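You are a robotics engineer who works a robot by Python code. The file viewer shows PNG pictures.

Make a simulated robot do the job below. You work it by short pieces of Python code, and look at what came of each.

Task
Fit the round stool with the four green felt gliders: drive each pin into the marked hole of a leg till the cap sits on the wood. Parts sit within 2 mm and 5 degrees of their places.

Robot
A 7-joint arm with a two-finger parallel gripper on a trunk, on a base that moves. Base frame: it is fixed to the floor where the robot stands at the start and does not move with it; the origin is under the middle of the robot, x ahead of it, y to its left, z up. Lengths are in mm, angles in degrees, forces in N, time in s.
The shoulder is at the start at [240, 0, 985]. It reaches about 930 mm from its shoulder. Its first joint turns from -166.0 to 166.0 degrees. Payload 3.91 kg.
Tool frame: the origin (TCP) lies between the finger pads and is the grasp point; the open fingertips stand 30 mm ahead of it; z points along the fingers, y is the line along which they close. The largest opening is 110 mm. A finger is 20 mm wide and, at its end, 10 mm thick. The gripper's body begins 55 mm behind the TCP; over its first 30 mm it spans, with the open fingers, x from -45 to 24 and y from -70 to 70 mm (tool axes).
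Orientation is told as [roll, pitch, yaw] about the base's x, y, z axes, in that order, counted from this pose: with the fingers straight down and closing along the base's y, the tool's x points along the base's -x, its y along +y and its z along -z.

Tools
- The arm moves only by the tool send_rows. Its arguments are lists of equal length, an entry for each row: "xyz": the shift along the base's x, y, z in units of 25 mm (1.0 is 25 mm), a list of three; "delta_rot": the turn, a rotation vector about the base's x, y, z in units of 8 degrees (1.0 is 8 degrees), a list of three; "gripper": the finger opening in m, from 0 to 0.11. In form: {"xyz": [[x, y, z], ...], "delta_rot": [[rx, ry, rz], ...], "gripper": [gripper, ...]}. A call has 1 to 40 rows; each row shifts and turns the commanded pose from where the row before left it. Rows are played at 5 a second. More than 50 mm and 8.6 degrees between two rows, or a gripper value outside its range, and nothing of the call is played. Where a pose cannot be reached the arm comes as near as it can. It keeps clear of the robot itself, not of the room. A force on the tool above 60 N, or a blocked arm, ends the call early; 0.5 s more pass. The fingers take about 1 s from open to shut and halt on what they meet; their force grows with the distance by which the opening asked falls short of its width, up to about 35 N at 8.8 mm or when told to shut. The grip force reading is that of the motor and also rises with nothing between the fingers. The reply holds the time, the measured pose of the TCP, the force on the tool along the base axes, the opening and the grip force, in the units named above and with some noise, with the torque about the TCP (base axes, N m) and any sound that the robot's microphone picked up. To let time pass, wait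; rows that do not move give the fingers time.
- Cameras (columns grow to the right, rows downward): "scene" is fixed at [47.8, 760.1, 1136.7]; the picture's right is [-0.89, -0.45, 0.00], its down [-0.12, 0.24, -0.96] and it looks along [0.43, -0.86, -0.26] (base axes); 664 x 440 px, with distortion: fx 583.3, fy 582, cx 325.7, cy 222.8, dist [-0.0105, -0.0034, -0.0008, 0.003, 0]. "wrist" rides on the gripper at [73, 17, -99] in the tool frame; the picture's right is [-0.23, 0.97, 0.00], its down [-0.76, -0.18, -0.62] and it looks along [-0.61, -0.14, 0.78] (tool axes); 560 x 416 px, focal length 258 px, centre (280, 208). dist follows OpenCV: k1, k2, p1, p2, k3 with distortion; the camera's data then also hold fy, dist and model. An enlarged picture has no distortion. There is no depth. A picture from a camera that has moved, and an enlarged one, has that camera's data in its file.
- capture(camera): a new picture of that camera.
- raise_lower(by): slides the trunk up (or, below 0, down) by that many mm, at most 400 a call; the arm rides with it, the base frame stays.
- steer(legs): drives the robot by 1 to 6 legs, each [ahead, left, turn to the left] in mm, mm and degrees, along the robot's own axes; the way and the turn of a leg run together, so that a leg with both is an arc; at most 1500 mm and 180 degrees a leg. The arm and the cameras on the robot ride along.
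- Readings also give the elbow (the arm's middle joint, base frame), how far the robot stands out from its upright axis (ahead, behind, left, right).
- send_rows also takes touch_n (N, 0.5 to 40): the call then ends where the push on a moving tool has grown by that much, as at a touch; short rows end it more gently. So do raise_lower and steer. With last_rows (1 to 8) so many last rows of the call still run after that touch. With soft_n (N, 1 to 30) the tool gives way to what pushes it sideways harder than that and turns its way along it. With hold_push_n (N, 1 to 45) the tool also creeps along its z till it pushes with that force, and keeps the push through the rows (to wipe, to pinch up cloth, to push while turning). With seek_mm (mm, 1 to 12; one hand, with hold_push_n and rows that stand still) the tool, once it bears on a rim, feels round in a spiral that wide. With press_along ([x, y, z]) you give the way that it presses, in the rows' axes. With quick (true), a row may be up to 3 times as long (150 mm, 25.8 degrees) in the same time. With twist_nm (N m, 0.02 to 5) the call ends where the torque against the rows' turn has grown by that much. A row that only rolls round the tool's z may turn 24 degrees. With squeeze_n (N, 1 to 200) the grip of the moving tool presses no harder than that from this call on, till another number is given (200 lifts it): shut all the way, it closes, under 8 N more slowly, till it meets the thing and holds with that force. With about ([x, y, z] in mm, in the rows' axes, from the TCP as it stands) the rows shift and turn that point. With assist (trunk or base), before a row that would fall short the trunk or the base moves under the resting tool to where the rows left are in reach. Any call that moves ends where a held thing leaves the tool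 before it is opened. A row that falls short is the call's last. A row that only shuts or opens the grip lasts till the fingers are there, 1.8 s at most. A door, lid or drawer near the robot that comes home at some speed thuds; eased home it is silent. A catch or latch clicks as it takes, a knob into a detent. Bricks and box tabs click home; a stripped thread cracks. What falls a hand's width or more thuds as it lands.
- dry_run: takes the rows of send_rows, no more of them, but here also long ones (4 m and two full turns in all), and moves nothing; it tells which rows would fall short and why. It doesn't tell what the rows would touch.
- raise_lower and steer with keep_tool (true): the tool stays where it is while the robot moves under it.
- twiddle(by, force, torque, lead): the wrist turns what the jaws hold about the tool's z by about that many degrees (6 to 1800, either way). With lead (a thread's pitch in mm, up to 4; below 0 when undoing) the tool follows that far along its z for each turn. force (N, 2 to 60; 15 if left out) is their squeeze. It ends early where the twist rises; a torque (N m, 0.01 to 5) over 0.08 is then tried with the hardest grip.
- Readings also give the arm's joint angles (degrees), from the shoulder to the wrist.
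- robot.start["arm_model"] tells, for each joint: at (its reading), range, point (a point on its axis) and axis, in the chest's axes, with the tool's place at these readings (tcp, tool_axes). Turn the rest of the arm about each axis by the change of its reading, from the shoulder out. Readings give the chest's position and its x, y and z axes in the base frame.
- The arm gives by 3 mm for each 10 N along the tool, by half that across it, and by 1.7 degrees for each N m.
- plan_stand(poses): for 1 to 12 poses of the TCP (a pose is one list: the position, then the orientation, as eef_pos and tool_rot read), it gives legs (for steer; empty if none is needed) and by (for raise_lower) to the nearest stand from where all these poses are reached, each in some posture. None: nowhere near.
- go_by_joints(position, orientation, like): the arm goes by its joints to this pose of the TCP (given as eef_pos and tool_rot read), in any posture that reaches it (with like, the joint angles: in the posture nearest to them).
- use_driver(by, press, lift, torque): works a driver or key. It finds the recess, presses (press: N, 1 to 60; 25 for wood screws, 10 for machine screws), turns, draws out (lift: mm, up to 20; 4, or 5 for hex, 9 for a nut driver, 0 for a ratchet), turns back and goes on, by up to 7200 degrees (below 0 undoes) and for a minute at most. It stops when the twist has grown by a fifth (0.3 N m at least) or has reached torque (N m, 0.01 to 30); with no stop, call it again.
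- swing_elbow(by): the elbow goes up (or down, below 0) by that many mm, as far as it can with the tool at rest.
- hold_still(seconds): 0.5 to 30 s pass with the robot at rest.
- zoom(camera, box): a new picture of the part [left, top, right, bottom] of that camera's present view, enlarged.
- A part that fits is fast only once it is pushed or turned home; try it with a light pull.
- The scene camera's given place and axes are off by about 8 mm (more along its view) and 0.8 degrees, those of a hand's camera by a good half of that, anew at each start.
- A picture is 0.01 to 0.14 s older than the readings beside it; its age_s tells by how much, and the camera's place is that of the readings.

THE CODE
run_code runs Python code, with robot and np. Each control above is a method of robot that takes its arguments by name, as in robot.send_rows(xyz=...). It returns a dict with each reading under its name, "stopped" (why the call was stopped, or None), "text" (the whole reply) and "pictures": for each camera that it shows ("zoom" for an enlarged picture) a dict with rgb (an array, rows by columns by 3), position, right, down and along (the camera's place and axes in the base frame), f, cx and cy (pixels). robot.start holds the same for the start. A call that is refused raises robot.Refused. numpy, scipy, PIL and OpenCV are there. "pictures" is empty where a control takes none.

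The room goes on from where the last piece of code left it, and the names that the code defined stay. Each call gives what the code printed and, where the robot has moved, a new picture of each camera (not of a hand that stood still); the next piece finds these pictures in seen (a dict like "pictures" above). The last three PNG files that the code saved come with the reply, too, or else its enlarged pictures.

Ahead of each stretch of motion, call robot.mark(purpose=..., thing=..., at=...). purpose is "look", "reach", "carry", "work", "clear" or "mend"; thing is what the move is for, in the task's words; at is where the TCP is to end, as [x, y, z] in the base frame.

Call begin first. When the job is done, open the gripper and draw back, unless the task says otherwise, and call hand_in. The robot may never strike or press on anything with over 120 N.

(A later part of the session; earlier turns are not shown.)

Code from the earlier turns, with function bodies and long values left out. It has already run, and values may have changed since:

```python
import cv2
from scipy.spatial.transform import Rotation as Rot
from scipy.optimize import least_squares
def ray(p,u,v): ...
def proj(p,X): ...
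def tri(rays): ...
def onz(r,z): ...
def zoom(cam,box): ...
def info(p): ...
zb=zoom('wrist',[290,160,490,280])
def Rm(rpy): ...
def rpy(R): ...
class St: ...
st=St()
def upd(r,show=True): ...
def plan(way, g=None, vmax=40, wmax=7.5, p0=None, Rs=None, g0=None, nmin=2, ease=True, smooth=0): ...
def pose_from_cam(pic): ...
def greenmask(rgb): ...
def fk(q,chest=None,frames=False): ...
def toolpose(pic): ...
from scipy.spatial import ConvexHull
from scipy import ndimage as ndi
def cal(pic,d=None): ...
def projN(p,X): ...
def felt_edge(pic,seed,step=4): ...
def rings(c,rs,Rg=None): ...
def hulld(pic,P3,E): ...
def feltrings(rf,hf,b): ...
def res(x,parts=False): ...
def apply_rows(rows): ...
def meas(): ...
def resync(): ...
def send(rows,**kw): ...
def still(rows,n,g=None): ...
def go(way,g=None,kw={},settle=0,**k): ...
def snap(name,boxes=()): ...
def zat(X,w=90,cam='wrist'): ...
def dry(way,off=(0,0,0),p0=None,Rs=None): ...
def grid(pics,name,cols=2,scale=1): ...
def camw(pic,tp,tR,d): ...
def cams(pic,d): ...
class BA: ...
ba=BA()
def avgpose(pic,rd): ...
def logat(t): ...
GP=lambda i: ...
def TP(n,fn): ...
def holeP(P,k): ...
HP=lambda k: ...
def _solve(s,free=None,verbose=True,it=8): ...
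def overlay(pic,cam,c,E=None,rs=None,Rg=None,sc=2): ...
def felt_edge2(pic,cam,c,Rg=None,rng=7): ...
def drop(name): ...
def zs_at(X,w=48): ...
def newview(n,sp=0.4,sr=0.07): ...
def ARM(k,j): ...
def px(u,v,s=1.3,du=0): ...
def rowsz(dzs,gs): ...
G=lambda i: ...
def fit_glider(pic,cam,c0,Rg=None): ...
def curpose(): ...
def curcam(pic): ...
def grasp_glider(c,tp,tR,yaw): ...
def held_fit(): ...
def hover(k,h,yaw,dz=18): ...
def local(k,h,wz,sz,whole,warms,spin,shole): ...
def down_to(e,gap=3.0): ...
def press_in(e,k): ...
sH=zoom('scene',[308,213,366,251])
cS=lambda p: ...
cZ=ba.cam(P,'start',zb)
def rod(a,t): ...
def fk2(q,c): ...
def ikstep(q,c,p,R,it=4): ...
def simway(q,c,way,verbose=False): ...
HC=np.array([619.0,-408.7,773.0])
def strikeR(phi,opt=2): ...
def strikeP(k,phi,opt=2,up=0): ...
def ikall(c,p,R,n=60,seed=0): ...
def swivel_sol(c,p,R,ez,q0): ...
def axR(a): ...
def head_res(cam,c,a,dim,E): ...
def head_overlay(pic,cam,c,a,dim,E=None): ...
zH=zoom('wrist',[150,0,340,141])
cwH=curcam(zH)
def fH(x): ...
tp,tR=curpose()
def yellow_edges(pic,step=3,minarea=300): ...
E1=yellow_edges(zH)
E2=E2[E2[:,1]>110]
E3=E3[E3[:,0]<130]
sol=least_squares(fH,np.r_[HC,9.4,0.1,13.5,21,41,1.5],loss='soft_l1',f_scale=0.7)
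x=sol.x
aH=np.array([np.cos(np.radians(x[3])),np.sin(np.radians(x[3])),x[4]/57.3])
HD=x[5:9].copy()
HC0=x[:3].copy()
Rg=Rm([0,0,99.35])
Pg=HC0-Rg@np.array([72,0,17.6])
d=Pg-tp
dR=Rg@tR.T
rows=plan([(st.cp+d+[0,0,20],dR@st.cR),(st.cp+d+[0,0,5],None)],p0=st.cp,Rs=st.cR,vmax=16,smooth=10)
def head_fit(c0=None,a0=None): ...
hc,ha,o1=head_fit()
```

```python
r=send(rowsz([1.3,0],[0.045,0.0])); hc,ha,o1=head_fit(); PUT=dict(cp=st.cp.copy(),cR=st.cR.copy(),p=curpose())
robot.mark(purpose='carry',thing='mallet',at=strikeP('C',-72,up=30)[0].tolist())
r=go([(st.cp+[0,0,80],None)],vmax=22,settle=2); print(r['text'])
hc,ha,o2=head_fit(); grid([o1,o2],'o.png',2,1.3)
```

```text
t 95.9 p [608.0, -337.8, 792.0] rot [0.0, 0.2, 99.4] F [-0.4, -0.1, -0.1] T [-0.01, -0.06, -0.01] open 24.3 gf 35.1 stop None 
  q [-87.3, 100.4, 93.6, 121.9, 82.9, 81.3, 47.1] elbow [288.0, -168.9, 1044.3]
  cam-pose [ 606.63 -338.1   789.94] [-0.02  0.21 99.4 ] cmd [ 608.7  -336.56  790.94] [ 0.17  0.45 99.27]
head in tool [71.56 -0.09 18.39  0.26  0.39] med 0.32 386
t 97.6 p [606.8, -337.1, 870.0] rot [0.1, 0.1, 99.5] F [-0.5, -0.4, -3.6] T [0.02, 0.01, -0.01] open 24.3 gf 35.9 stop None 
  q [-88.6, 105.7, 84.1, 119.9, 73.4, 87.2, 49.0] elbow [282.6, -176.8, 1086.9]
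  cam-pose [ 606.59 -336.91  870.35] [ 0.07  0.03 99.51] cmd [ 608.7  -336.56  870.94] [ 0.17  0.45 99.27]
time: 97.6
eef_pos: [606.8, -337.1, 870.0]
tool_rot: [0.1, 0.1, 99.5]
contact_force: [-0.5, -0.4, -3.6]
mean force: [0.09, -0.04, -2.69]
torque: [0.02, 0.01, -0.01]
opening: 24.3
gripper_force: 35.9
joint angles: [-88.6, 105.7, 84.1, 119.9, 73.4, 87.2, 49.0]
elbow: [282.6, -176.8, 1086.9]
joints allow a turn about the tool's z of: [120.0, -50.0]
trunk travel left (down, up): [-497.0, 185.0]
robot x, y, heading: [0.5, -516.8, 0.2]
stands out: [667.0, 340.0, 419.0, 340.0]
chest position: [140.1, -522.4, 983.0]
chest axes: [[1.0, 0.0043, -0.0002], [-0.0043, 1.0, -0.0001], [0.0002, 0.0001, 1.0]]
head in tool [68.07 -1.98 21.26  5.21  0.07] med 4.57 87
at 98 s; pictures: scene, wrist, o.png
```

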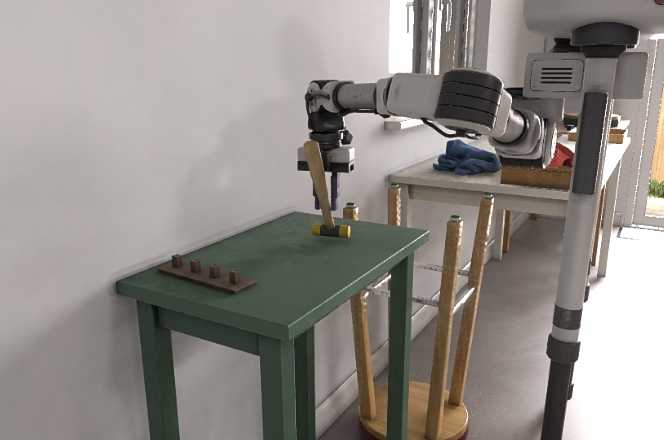

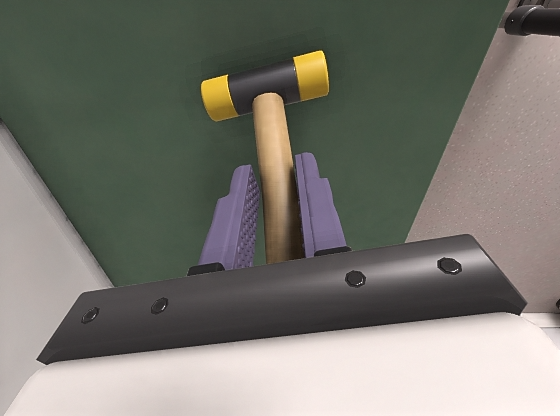

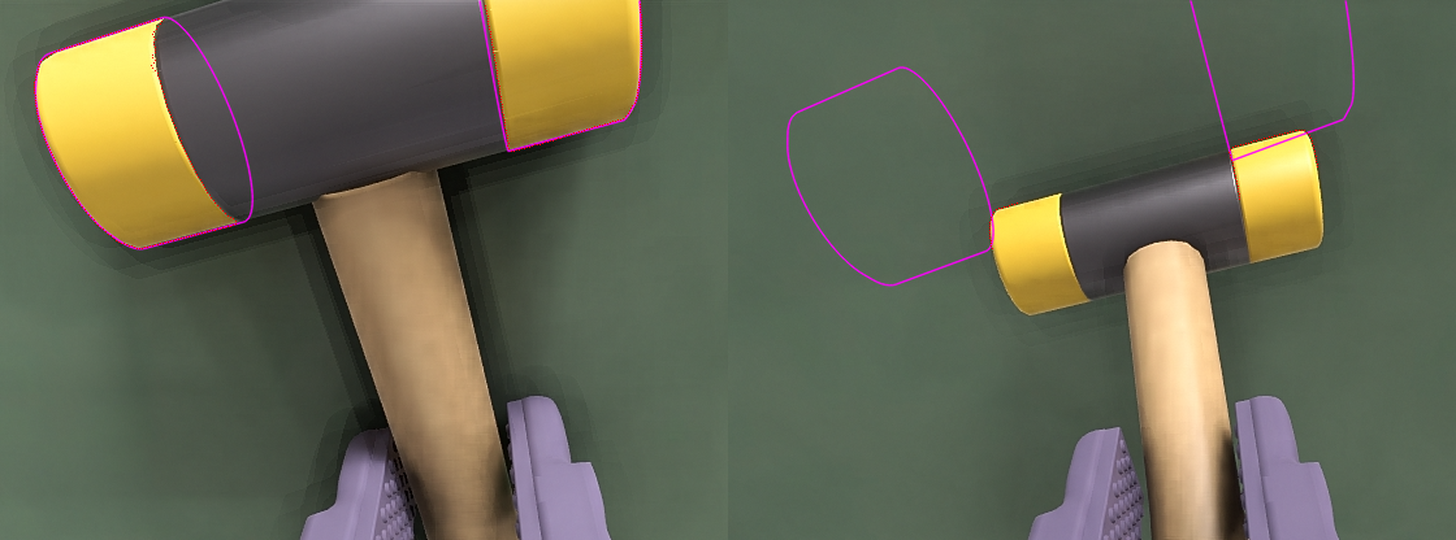

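```python
hc,ha,o2=head_fit(np.array([52,0,90.]),np.array([0,1.,0]))
tp,tR=curpose(); print('head world',tp+tR@hc)
sz=zoom('scene',[245,125,405,245]); grid([o2,sz],'o.png',2,1.4)
zq=zoom('wrist',[200,130,380,270]); grid([zq],'o2.png',1,1.5)
```

```text
head in tool [51.83 -0.   89.97  0.2  -0.73] med 5.71 183
head world [ 615.14 -388.24  780.26]
at 98 s; pictures: o.png, o2.png
```

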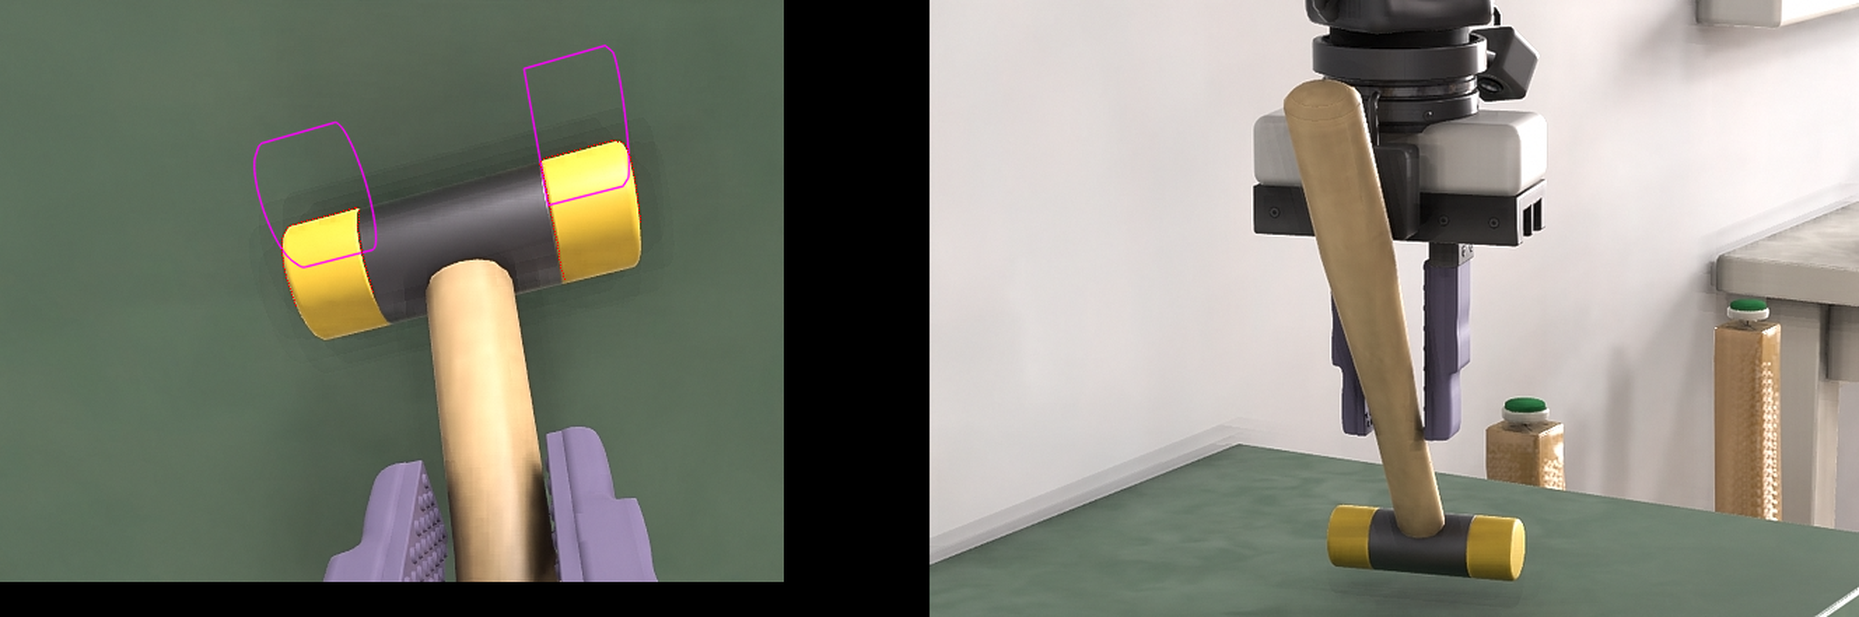

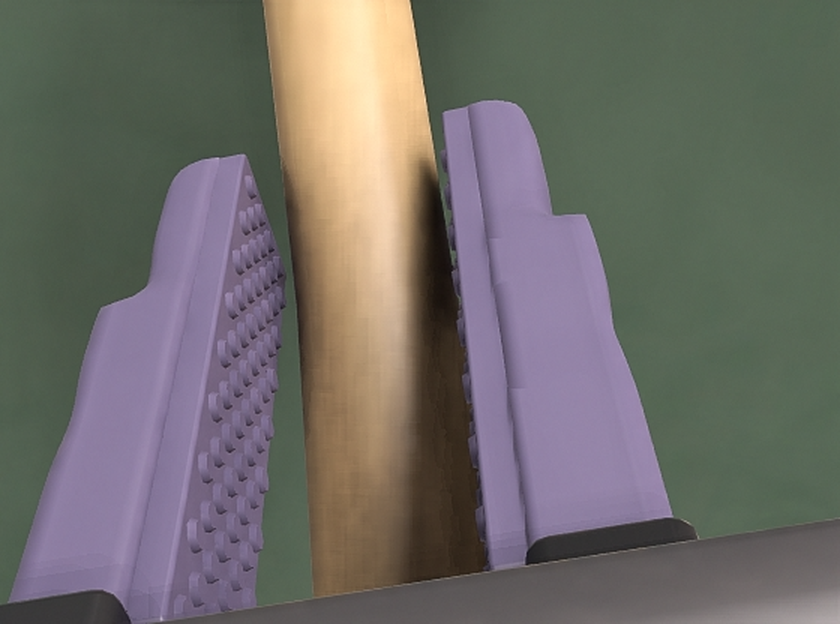

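```python
hc,ha,o2=head_fit(np.array([33,0,84.]),np.array([0,1.,0]))
hc,ha,o2=head_fit(hc,ha)
tp,tR=curpose(); hw=tp+tR@hc; print('head world',hw)
o,d=ray(cS(sz),(1322-930)/1.4,96/1.4); 
ts=np.linspace(900,1400,2001); pts=o+ts[:,None]*d; i=np.abs((pts-tp)@tR[:,1]).argmin(); print('tail in tool',tR.T@(pts[i]-tp),np.linalg.norm(pts[i]-hw))
tl=tR.T@(pts[i]-tp); u=(tl-hc)/np.linalg.norm(tl-hc); print('handle dir',u,np.degrees(np.arctan2(-u[2],-u[0])))
for xx in (10,0,-10,-45): t=(xx-hc[0])/u[0]; print(xx,t,hc+t*u)
grid([o2],'o.png',1)
```

```text
head in tool [34.74  0.27 86.23 -0.12  0.31] med 0.29 271
head in tool [34.73  0.24 86.29 -0.11  0.4 ] med 0.3 271
head world [ 612.08 -371.42  783.92]
tail in tool [ -98.96   -0.04 -122.54] 247.95279648333414
handle dir [-0.54 -0.   -0.84] 57.37281675088303
10 45.86925076649162 [10.    0.19 47.66]
0 64.41627453045483 [ 0.    0.17 32.04]
-10 82.96329829441804 [-10.     0.15  16.42]
-45 147.8778814682893 [-45.     0.08 -38.25]
at 98 s; pictures: o.png
```

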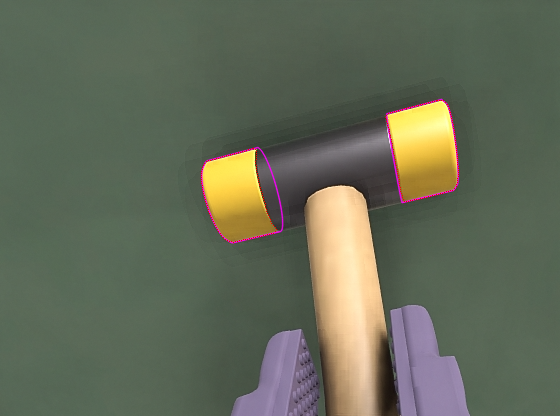

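```python
np.set_printoptions(precision=1)
c=np.array(st.last['chest position']); q0=np.array(st.last['joint angles'])
def rollR(R,deg): return R@Rot.from_euler('z',deg,degrees=True).as_matrix()
for k,phi in (('C',-72),('B',0)):
  for up in (0,120):
    p,R=strikeP(k,phi,up=up); q,ps=swivel_sol(c,p,R,990+up*.4,[10,90,120,100,25,-60,-30]); print(k,up,q,'elbow',ps[3],'wrist',ps[5])
p,R=strikeP('C',-72,up=130); Rh=rollR(R,-90); print(Rh)
q1,ps=swivel_sol(c,p,Rh,1045,[0,100,110,110,20,-40,-130]); print(q1)
q1b,ps=swivel_sol(c,p,Rh,1045,[0,100,110,110,-160,40,50]); print(q1b)
for t in np.linspace(0,1,11):
    q=q0+(q1-q0)*t; tp_,R_,ps,_=fk2(q,c); print(round(t,1),tp_,'g in tool',(R_.T@[0,0,-1]*100),'z',R_[:,2]*100)
```

```text
C 0 [ -6.4  94.1 122.  109.5  47.2 -43.7 -49.1] elbow [ 601.6 -512.1  990. ] wrist [ 561.9 -816.2  798.2]
C 120 [-12.8 100.4 106.9 116.2  28.6 -34.9 -36. ] elbow [ 594.6 -476.5 1038. ] wrist [ 562.  -816.2  918.2]
B 0 [  -9.6   94.3  124.1  122.9    2.1 -112.6  -33.5] elbow [ 600.4 -490.9  990. ] wrist [ 494.7 -778.8  798.2]
B 120 [ -16.9  100.4  106.4  130.2   -5.1 -110.9  -20.6] elbow [ 590.4 -451.2 1038. ] wrist [ 494.7 -778.8  918.2]
[[ 0.   1.   0.3]
 [ 0.   0.3 -1. ]
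 [-1.   0.   0. ]]
[ -13.1  101.5  106.   116.4   27.1  -34.5 -125.7]
[ -13.   101.5  106.   116.4 -152.9   34.5   54.4]
0.0 [ 607.5 -338.5  871.3] g in tool [ -0.1  -0.1 100. ] z [  -0.1   -0.1 -100. ]
0.1 [ 648.3 -422.4  861.7] g in tool [-21.2   0.5  97.7] z [  8.1 -19.6 -97.7]
0.2 [ 675.4 -509.6  860.6] g in tool [-39.3 -11.7  91.2] z [ 12.4 -39.  -91.2]
0.3 [ 690.2 -595.7  866.6] g in tool [-47.7 -33.7  81.2] z [ 13.8 -56.8 -81.2]
0.4 [ 695.  -677.2  877.8] g in tool [-42.4 -59.2  68.5] z [ 13.5 -71.6 -68.5]
0.5 [ 692.3 -752.1  891.8] g in tool [-22.9 -80.7  54.5] z [ 12.9 -82.9 -54.5]
0.6 [ 684.4 -819.4  906.1] g in tool [  7.2 -91.3  40.2] z [ 13.  -90.6 -40.2]
0.7 [ 673.1 -878.6  918.4] g in tool [ 41.3 -87.   26.9] z [ 14.7 -95.2 -26.9]
0.8 [ 659.4 -930.2  926.9] g in tool [ 72.  -67.7  15.4] z [ 18.3 -97.1 -15.4]
0.9 [ 643.5 -974.3  930.3] g in tool [ 92.8 -36.7   6.3] z [ 23.8 -96.9  -6.3]
1.0 [  625.3 -1011.2   928.2] g in tool [100.  -0.   0.] z [ 30.9 -95.1  -0. ]
at 98 s; pictures: none, as the robot has not moved
```

```python
np.set_printoptions(precision=2)
p,R=strikeP('C',-72,up=120); Rh=Rot.from_rotvec(np.radians(-8)*R[:,0]).as_matrix()@rollR(R,-82); print(Rh.T@[0,0,-1],rpy(Rh))
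q1,ps=swivel_sol(c,p,Rh,1040,[-13,100,106,116,27,-40,-120]); print(q1)
robot.mark(purpose='carry',thing='mallet',at=p.tolist())
r=go([(st.cp+[8,-25,50],None)],vmax=22)
r=upd(robot.go_by_joints(position=p.tolist(),orientation=rpy(Rh).tolist(),like=q1.tolist())); print(r['text'])
tp,tR=curpose(); st.cp=tp.copy(); st.cR=tR.copy(); print(tp,tR.T@[0,0,-1])
```

```text
[ 0.98 -0.14 -0.14] [135.28 -78.7  153.28]
[ -10.31  101.24  112.31  114.79   43.19  -43.93 -131.18]
t 99.1 p [614.9, -362.3, 921.9] rot [0.1, 0.1, 99.5] F [-0.1, -0.7, -2.3] T [0.02, 0.04, 0.0] open 24.3 gf 34.9 stop None 
  q [-85.7, 109.6, 78.4, 117.8, 67.3, 90.6, 46.5] elbow [298.5, -187.9, 1110.4]
  cam-pose [ 615.94 -362.56  920.68] [ 0.08 -0.01 99.53] cmd [ 616.7  -361.56  920.94] [ 0.17  0.45 99.27]
Traceback (most recent call last):
  File "code62", line 7, in <module>
    r=upd(robot.go_by_joints(position=p.tolist(),orientation=rpy(Rh).tolist(),like=q1.tolist())); print(r['text'])
          ~~~~~~~~~~~~~~~~~~^^^^^^^^^^^^^^^^^^^^^^^^^^^^^^^^^^^^^^^^^^^^^^^^^^^^^^^^^^^^^^^^^^^
Refused: it found no way there; nothing moved
at 99 s; pictures: scene, wrist
```

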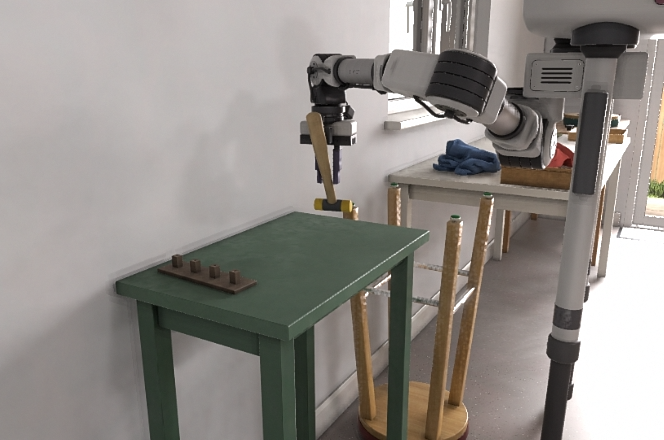

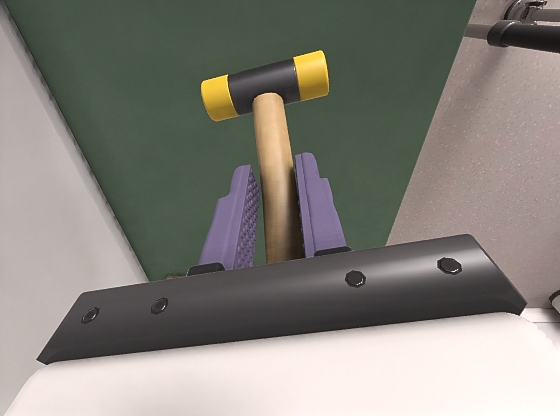

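```python
q0=np.array(st.last['joint angles']); c=np.array(st.last['chest position'])
def jway(qs,c,n=12):
    out=[]
    for a,b in zip(qs[:-1],qs[1:]):
        for t in np.linspace(0,1,n+1)[1:]:
            tp_,R_,ps,_=fk2(np.array(a)+(np.array(b)-np.array(a))*t,c); U,_,V=np.linalg.svd(R_); out.append((tp_,U@V))
    return out
def dryrows(rows):
    try: return robot.dry_run(**rows)['text']
    except robot.Refused as e: return 'REFUSED '+str(e)
way=jway([q0,q1],c); rows=plan(way,p0=st.cp,Rs=st.cR,vmax=40,wmax=7.5); print(len(rows['xyz']),dryrows(rows))
print([w[0].round().tolist() for w in way])
print(dry([(p,Rh)]))
print(robot.plan_stand(poses=[p.tolist()+rpy(Rh).tolist()])['text'])
```

```text
30 every row is in reach
[[653.0, -431.0, 908.0], [681.0, -500.0, 898.0], [700.0, -570.0, 893.0], [710.0, -639.0, 893.0], [714.0, -705.0, 896.0], [711.0, -766.0, 901.0], [704.0, -822.0, 906.0], [693.0, -872.0, 912.0], [679.0, -916.0, 917.0], [663.0, -954.0, 919.0], [645.0, -985.0, 920.0], [625.0, -1011.0, 918.0]]
would fall short: row 1 (row 1: joint 4 at its end (1 is at the shoulder); short by 465.0 mm and 129.0 degrees; another posture of the arm reaches the last pose; with assist the robot looks for a place from which the rows are in reach)
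legs: []
by: 0.0
at 99 s; pictures: scene, wrist
```

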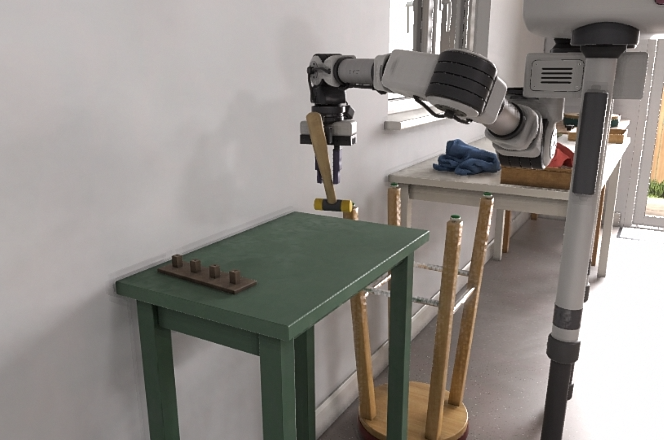

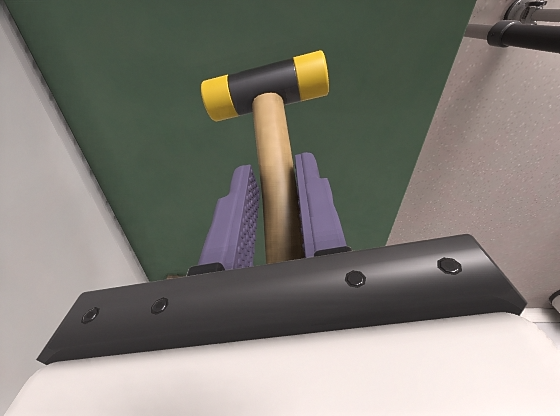

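```python
pS,RS=strikeP('C',-72,up=0)
print(dry(way+[(p,R),(pS-[0,0,25],R),(p,R)]))
rows=plan(way,p0=st.cp,Rs=st.cR,vmax=40,wmax=7.5)
r=send(still(rows,2)); print(r['text'])
tp,tR=curpose(); print(tp,tR.T@[0,0,-1]); print(Rot.from_matrix(Rm(r['tool_rot'])@st.R.T).magnitude()*57.3)
```

```text
every row is in reach
t 105.8 p [623.2, -1012.8, 917.1] rot [136.4, -78.5, 152.1] F [0.3, 0.6, -3.3] T [0.14, 0.04, 0.01] open 24.6 gf 34.5 stop None 
  q [-15.5, 79.6, 97.9, 114.7, 34.9, -29.9, -102.6] elbow [591.9, -457.7, 912.0]
  cam-pose [  623.56 -1012.19   916.16] [136.5  -78.38 152.02] cmd [  625.28 -1011.11   918.2 ] [135.28 -78.7  153.28]
time: 105.8
eef_pos: [623.2, -1012.8, 917.1]
tool_rot: [136.4, -78.5, 152.1]
contact_force: [0.3, 0.6, -3.3]
mean force: [0.36, -0.13, -2.66]
torque: [0.14, 0.04, 0.01]
opening: 24.6
gripper_force: 34.5
joint angles: [-15.5, 79.6, 97.9, 114.7, 34.9, -29.9, -102.6]
elbow: [591.9, -457.7, 912.0]
joints allow a turn about the tool's z of: [320.0, -200.0]
trunk travel left (down, up): [-497.0, 185.0]
robot x, y, heading: [0.5, -516.8, 0.2]
stands out: [662.0, 340.0, 340.0, 529.0]
chest position: [140.1, -522.5, 983.5]
chest axes: [[1.0, 0.0043, -0.0002], [-0.0043, 1.0, 0.0002], [0.0002, -0.0002, 1.0]]
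[  623.38 -1012.5    916.63] [ 0.98 -0.14 -0.15]
0.11981564265843343
at 106 s; pictures: scene, wrist
```

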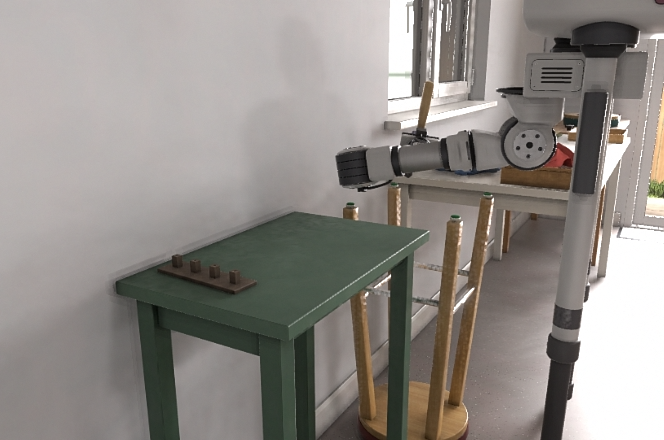

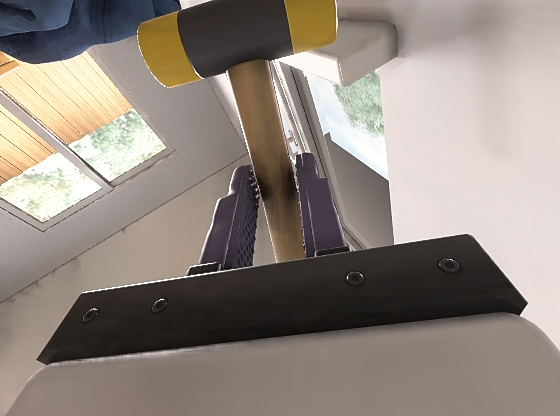

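```python
def head_search():
    z=zoom('wrist',[100,0,380,208]); cam=camw(z,np.zeros(3),np.eye(3),ba.par['dw']); E=yellow_edges(z,2); best=None
    for th in range(-20,62,4):
        c0=np.array([-10,0,17])+82.5*np.array([np.cos(np.radians(th)),0,np.sin(np.radians(th))]); s_=np.minimum(np.abs(head_res(cam,c0,np.array([0,1.,0]),HD,E)),15).mean()
        if best is None or s_<best[0]: best=(s_,c0)
    c_,a_,_=head_fit(best[1]); c_,a_,o=head_fit(c_,a_); print('pivot angle',np.degrees(np.arctan2(c_[2]-17,c_[0]+10)).round(1),'dist',np.hypot(c_[2]-17,c_[0]+10).round(1)); return c_,a_,o
hc,ha,o1=head_search(); grid([o1,zoom('scene',[330,60,510,200])],'o.png',2,1.3)
```

```text
head in tool [70.09 -0.37 37.    1.48 -1.55] med 1.38 321
head in tool [70.11 -0.36 37.02  1.44 -1.65] med 1.36 322
pivot angle 14.0 dist 82.6
at 106 s; pictures: o.png
```

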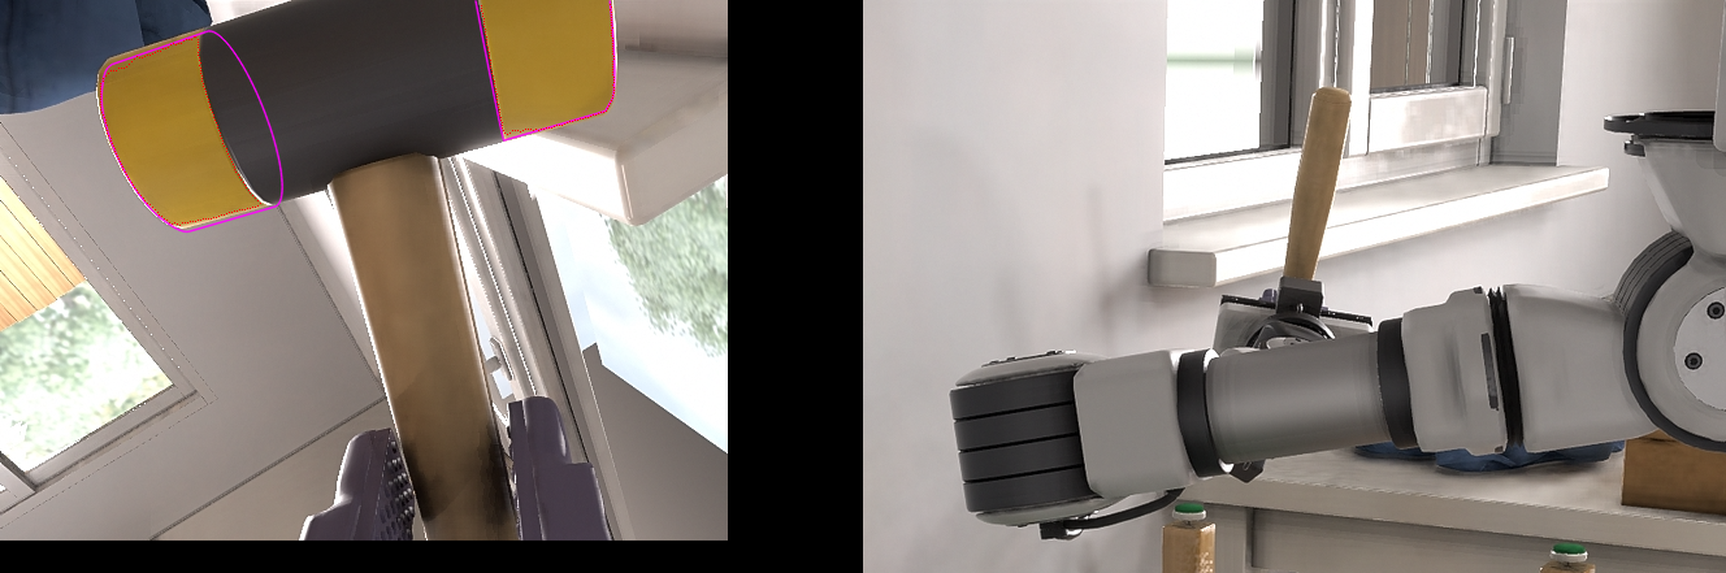

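```python
r=upd(robot.swing_elbow(by=120))
pS,RS=strikeP('C',-72,up=60)
Rh2=Rot.from_rotvec(np.radians(-20)*RS[:,0]).as_matrix()@rollR(RS,-72)
Rh3=Rot.from_rotvec(np.radians(-12)*RS[:,0]).as_matrix()@rollR(RS,-35)
way=[(p+[0,0,30],Rh2),(p+[0,0,5],Rh3),(pS,RS)]
print(dry(way))
r=go(way,vmax=30,wmax=7,smooth=20,settle=2); print(r['text'])
hc,ha,o1=head_search(); grid([o1,zoom('scene',[330,100,510,240])],'o.png',2,1.3)
```

```text
t 107.2 p [623.3, -1012.7, 917.4] rot [136.5, -78.6, 152.0] F [0.5, 0.0, -2.7] T [0.06, 0.04, 0.03] open 24.1 gf 35.0 stop None 
  q [-10.2, 100.4, 111.5, 114.8, 43.0, -43.5, -130.2] elbow [596.7, -491.0, 1031.2]
every row is in reach
t 110.7 p [623.8, -1010.8, 858.8] rot [90.0, 0.0, -162.3] F [-0.2, -0.3, -3.7] T [0.04, 0.16, -0.03] open 24.1 gf 35.1 stop None 
  q [-4.9, 105.9, 122.0, 113.8, 41.1, -45.4, -54.2] elbow [592.8, -521.5, 1062.7]
  cam-pose [  624.81 -1011.58   856.52] [  90.05   -0.03 -162.25] cmd [  625.28 -1011.21   858.2 ] [  90.    0. -162.]
time: 110.7
eef_pos: [623.8, -1010.8, 858.8]
tool_rot: [90.0, 0.0, -162.3]
contact_force: [-0.2, -0.3, -3.7]
mean force: [0.02, 0.18, -3.16]
torque: [0.04, 0.16, -0.03]
opening: 24.1
gripper_force: 35.1
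joint angles: [-4.9, 105.9, 122.0, 113.8, 41.1, -45.4, -54.2]
elbow: [592.8, -521.5, 1062.7]
joints allow a turn about the tool's z of: [250.0, -280.0]
trunk travel left (down, up): [-497.0, 185.0]
robot x, y, heading: [0.5, -516.8, 0.2]
stands out: [683.0, 340.0, 340.0, 522.0]
chest position: [139.9, -521.8, 982.7]
chest axes: [[1.0, 0.0043, -0.0002], [-0.0043, 1.0, 0.0002], [0.0003, -0.0002, 1.0]]
head in tool [71.83 -0.67 35.71  2.52  0.7 ] med 0.91 321
head in tool [71.8  -0.71 35.85  2.51  0.91] med 0.96 322
pivot angle 13.0 dist 83.9
at 111 s; pictures: scene, wrist, o.png
```

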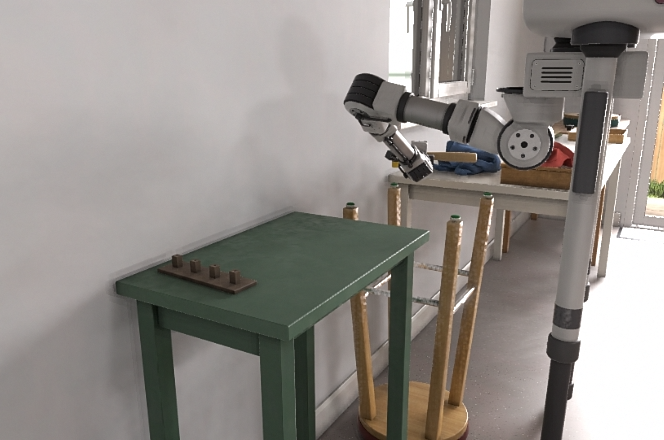

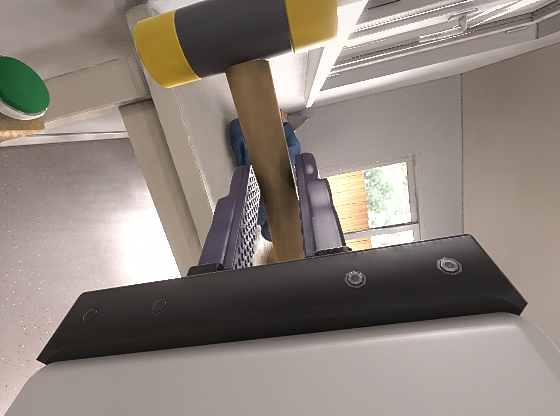

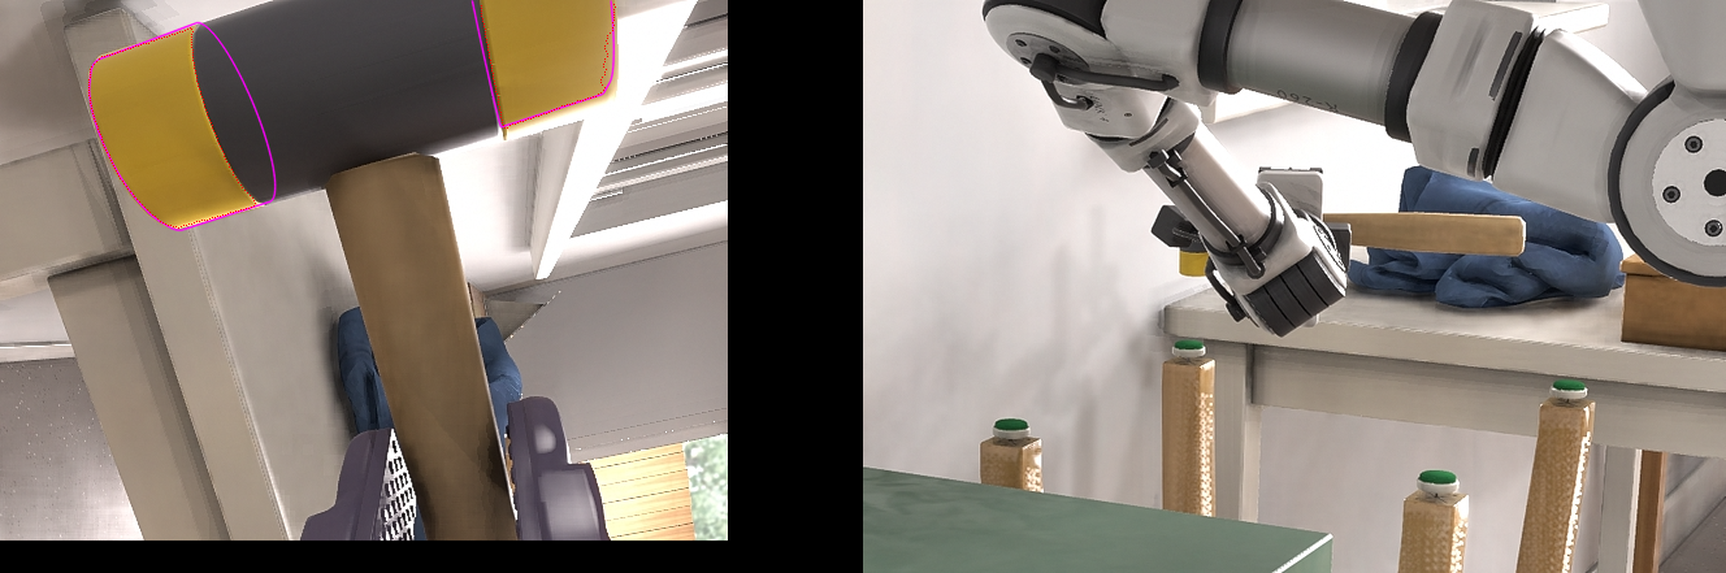

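```python
def zlow(X,w=110):
    return zat(X,w)
def gap_scene(k,c0=None):
    H=holeP(ba.par,k); z=zs_at(H+[0,0,12],40); cam=cS(z); c=H+[0,0,14.] if c0 is None else c0
    return z,cam
zC=zoom('wrist',[0,20,160,139]); cw=curcam(zC); tp,tR=curpose()
c_,E,e_=fit_glider(zC,cw,holeP(ba.par,'C')+[0,0,14.5]); print('felt',c_,len(E),e_,holeP(ba.par,'C'))
face=tp+tR@(hc-40.7*ha); print('face',face,'felt-face',c_-face)
sz=zs_at(holeP(ba.par,'C')+[0,0,40],70); print(projN(cS(sz),face))
grid([overlay(zC,cw,c_,E,sc=1),sz],'o.png',2,1.3)
```

```text
felt [  700.78 -1006.94   763.56] 84 0.32335257903796355 [  699.32 -1006.08   749.2 ]
face [  701.72 -1023.42   816.29] felt-face [ -0.94  16.48 -52.73]
[[348.21 133.54]]
at 111 s; pictures: o.png
```

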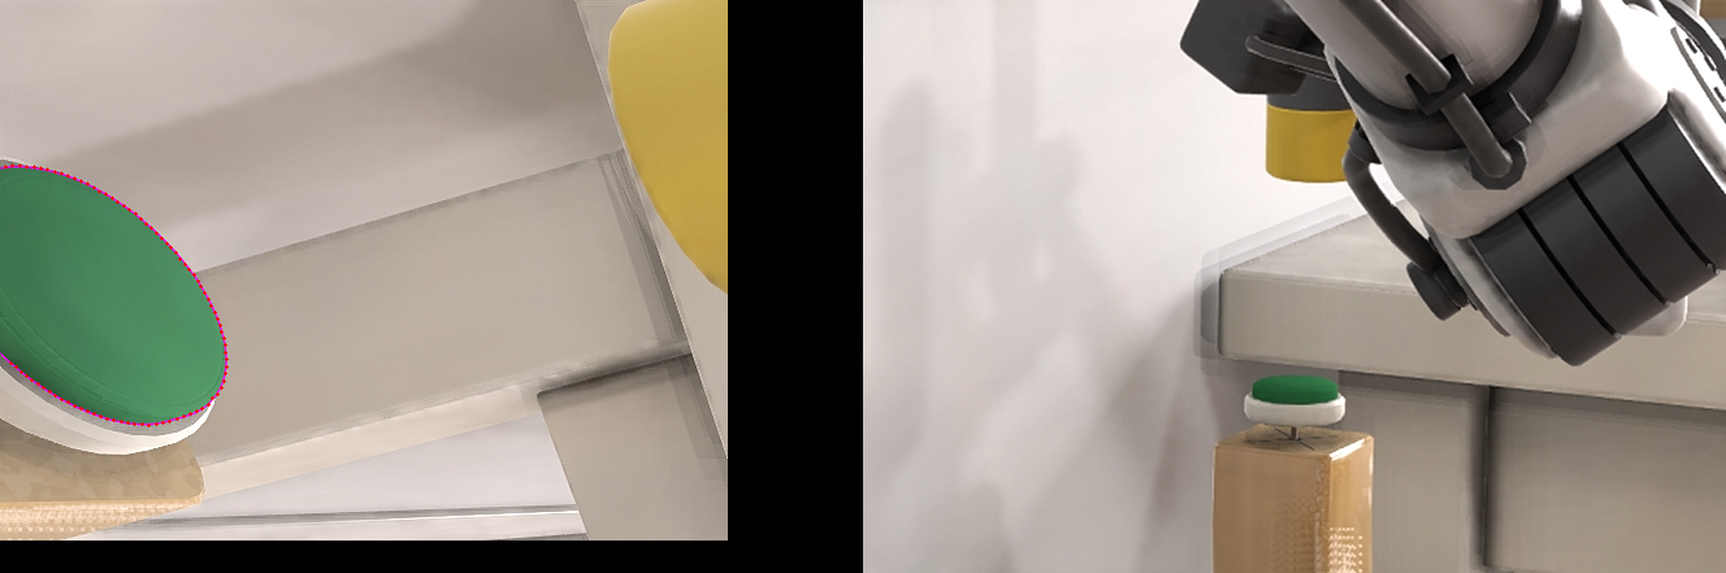

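```python
def felt_z_scene(k,zguess=None):
    H=holeP(ba.par,k); z=zs_at(H+[0,0,10],40); cam=cS(z); best=None
    m=greenmask(z['rgb'])&(z['rgb'][...,1]>50); lab,n=ndi.label(m); u,v=projN(cam,H+[0,0,11])[0]
    cs=ndi.center_of_mass(m,lab,range(1,n+1)); ar=ndi.sum(m,lab,range(1,n+1)); cand=[i for i in range(n) if ar[i]>800]
    if not cand: return None,z
    i=min(cand,key=lambda i:np.hypot(cs[i][1]-u,cs[i][0]-v)); o,d=ray(cam,cs[i][1],cs[i][0]); c=o+d*((H-o)[:2]@d[:2])/(d[:2]@d[:2])+[0,0,1.5]
    rt=cam['right']
    for rng in (8,6):
        E=felt_edge2(z,cam,c,None,rng)
        if len(E)<20: return None,z
        s_=least_squares(lambda x:hulld(cam,rings(c+(x[0]-1)*rt+[0,0,x[1]-1],feltrings(*ba.par['felt'])),E),np.ones(2),loss='soft_l1',f_scale=0.5).x-1; c=c+s_[0]*rt+[0,0,s_[1]]
    return np.array([(c-H)@rt,c[2]-H[2]]),z
for k in 'ABCD': print(k,felt_z_scene(k)[0])
fc=hc-40.7*ha
def aim(felt,phi,fc,up):
    R=strikeR(phi); return np.array(felt)+[0,0,up]-R@fc,R
def blow_rows(h,s,hend=None,pause=1):
    hend=h if hend is None else hend; dz=[]
    n=int(np.ceil((h+s)/149.)); dz+=[-(h+s)/n]*n; dz+=[0]*pause; n=int(np.ceil((hend+s)/100.)); dz+=[(hend+s)/n]*n; dz+=[0]
    return rowsz(dz,[0.0]*len(dz))
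def cat(*rs): return {k:sum([r_[k] for r_ in rs],[]) for k in('xyz','delta_rot','gripper')}
pT,RT=aim(c_,-65,fc,95); d=pT-tp; dR=RT@tR.T
robot.mark(purpose='work',thing='green felt glider',at=(pT-[0,0,95]).tolist())
rows=cat(still(plan([(st.cp+d,dR@st.cR)],p0=st.cp,Rs=st.cR,vmax=25),1),blow_rows(95,12,35)); print(np.array(rows['xyz'])*25)
print(dryrows(rows))
r=send(still(rows,1),quick=True); print(r['text'])
hc,ha,o1=head_search(); g_,z_=felt_z_scene('C'); print(g_); grid([o1,z_],'o.png',2,1.3)
```

```text
A [-0.03 14.5 ]
B [-0.03 13.14]
C [-0.28 14.76]
D [-0.14 14.47]
[[  -0.31    1.09    7.04]
 [  -0.62    2.19   14.09]
 [  -0.62    2.19   14.09]
 [  -0.31    1.09    7.04]
 [   0.      0.      0.  ]
 [   0.      0.   -107.  ]
 [   0.      0.      0.  ]
 [   0.      0.     47.  ]
 [   0.      0.      0.  ]]
every row is in reach
t 113.1 p [622.9, -1010.1, 840.0] rot [89.7, -0.1, -155.3] F [1.4, 0.1, -2.9] T [0.04, 0.1, 0.0] open 24.1 gf 34.6 stop None 
  q [-5.0, 100.2, 119.7, 115.2, 32.0, -51.0, -41.5] elbow [601.2, -521.0, 1028.5]
  cam-pose [  624.13 -1009.66   837.91] [  89.74   -0.05 -155.17] cmd [  623.41 -1004.66   840.46] [  89.98    0.01 -154.73]
time: 113.1
eef_pos: [622.9, -1010.1, 840.0]
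tool_rot: [89.7, -0.1, -155.3]
contact_force: [1.4, 0.1, -2.9]
mean force: [0.11, 0.05, -2.4]
torque: [0.04, 0.1, 0.0]
opening: 24.1
gripper_force: 34.6
joint angles: [-5.0, 100.2, 119.7, 115.2, 32.0, -51.0, -41.5]
elbow: [601.2, -521.0, 1028.5]
joints allow a turn about the tool's z of: [240.0, -270.0]
trunk travel left (down, up): [-497.0, 185.0]
robot x, y, heading: [0.5, -516.8, 0.2]
stands out: [665.0, 340.0, 340.0, 520.0]
chest position: [140.3, -521.4, 979.8]
chest axes: [[1.0, 0.0043, -0.0002], [-0.0043, 1.0, 0.0002], [0.0002, -0.0002, 1.0]]
head in tool [72.16  1.64 34.49  1.6  -0.72] med 0.74 328
head in tool [72.19  1.63 34.51  1.65 -0.71] med 0.66 328
pivot angle 12.0 dist 84.0
[ 0.92 13.91]
at 113 s; pictures: scene, wrist, o.png
```

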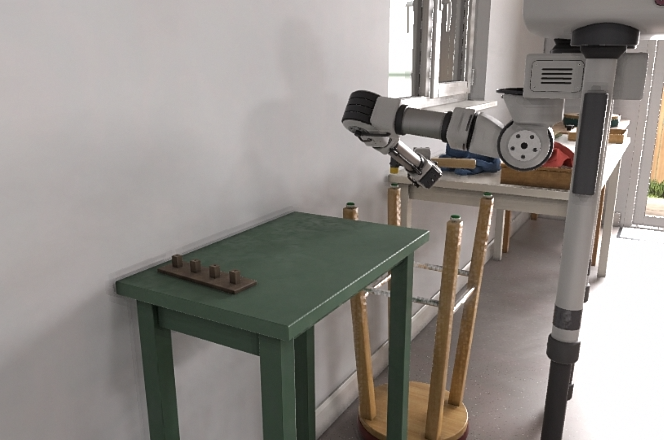

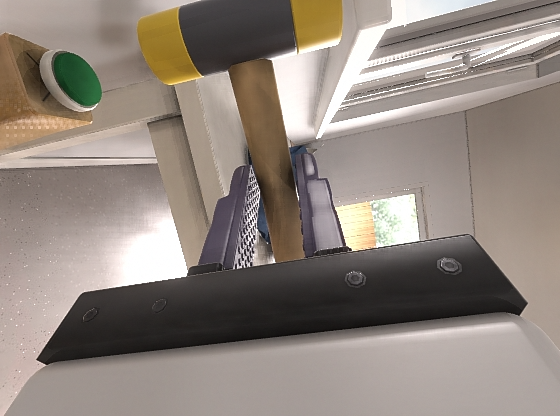

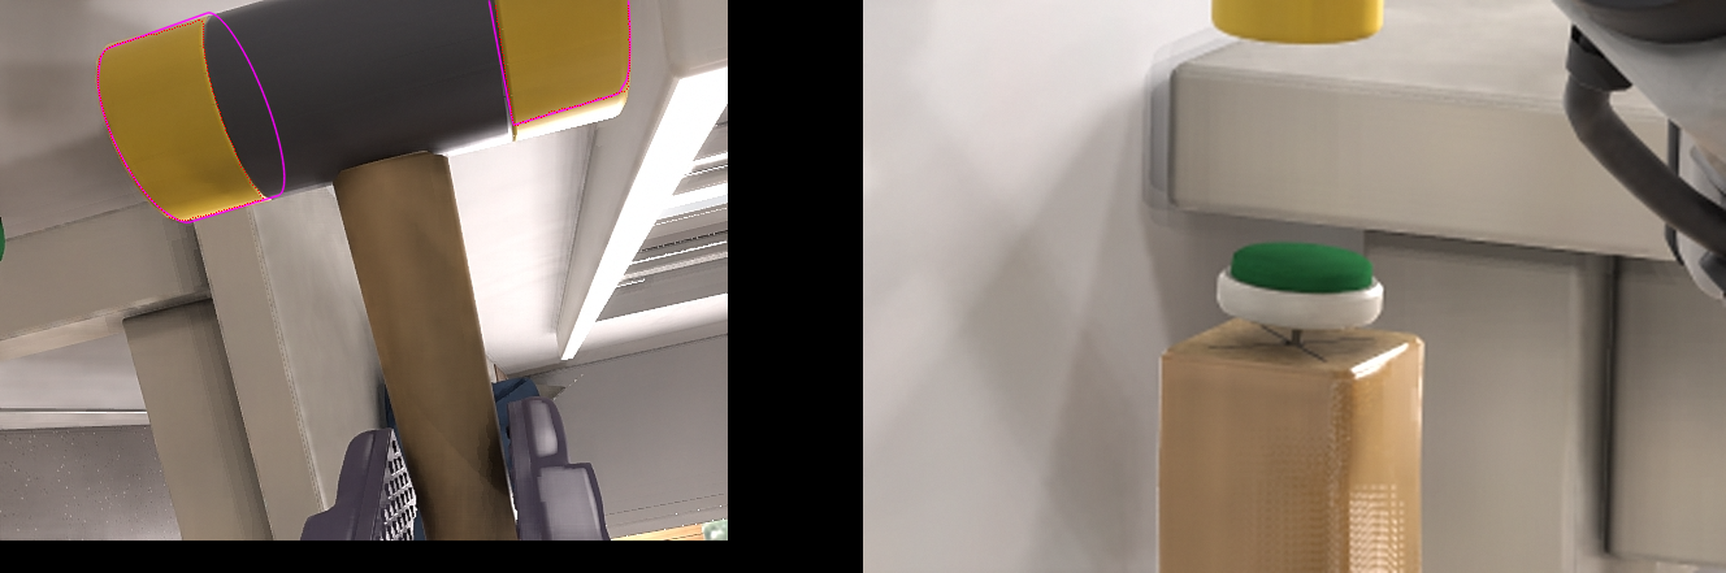

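```python
r=upd(robot.hold_still(seconds=0.6)); tp,tR=curpose(); print(tp,rpy(tR),st.cp,r['chest position'])
def tiltR(a,b): return Rot.from_rotvec(np.radians([-b,a,0])).as_matrix()   # lean a toward +x, b toward +y
def fit_glider2(picw,cw,pics,c0,t0=(0,0)):
    x=np.r_[c0,t0]; cs_=cS(pics) if pics is not None else None
    for rng in (25,10,6):
        Ew=felt_edge2(picw,cw,x[:3],tiltR(*x[3:]),rng); Es=felt_edge2(pics,cs_,x[:3],tiltR(*x[3:]),min(rng,10)) if pics is not None else np.zeros((0,2))
        def f(d):
            y=x+d[:5]-1; Rr=tiltR(*y[3:]); out=[hulld(cw,rings(y[:3],feltrings(*ba.par['felt']),Rr),Ew)]
            if len(Es)>20: out.append(hulld(cs_,rings(y[:3]+d[5:]-1,feltrings(*ba.par['felt']),Rr),Es))
            out.append((d[5:]-1)/0.8); return np.concatenate(out)
        s_=least_squares(f,np.ones(8),loss='soft_l1',f_scale=0.5); x=x+s_.x[:5]-1
    return x,Ew,Es,s_.x[5:]-1,np.median(np.abs(s_.fun))
H=holeP(ba.par,'C'); zC=zat(H+[0,0,8],120); cw=curcam(zC); g_,z_=felt_z_scene('C'); print(g_)
c_,E,e_=fit_glider(zC,cw,H+[0,0,14]); x_,Ew,Es,off_,m_=fit_glider2(zC,cw,z_,c_); print(c_,e_,x_,off_,m_)
grid([overlay(zC,cw,x_[:3],Ew,Rg=tiltR(*x_[3:]),sc=1),overlay(z_,cS(z_),x_[:3]+off_,Es,Rg=tiltR(*x_[3:]),sc=1)],'o.png',2,1.4)
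```

```text
t 113.7 p [623.0, -1010.0, 839.9] rot [89.7, -0.1, -155.3] F [0.4, 0.2, -2.0] T [0.05, 0.13, -0.02] open 24.1 gf 34.8 stop None 
  q [-5.0, 100.2, 119.7, 115.2, 32.0, -51.0, -41.5] elbow [601.2, -521.0, 1028.5]
[  623.57 -1009.78   838.9 ] [  89.72   -0.06 -155.23] [  623.41 -1004.66   840.46] [140.3, -521.4, 979.8]
[ 0.92 13.9 ]
[  699.01 -1007.08   763.44] 1.809941709612691 [  699.08 -1007.53   763.06    -2.91    -0.44] [-0.41 -0.06 -0.22] 0.25062058132851917
at 114 s; pictures: scene, wrist, o.png
```

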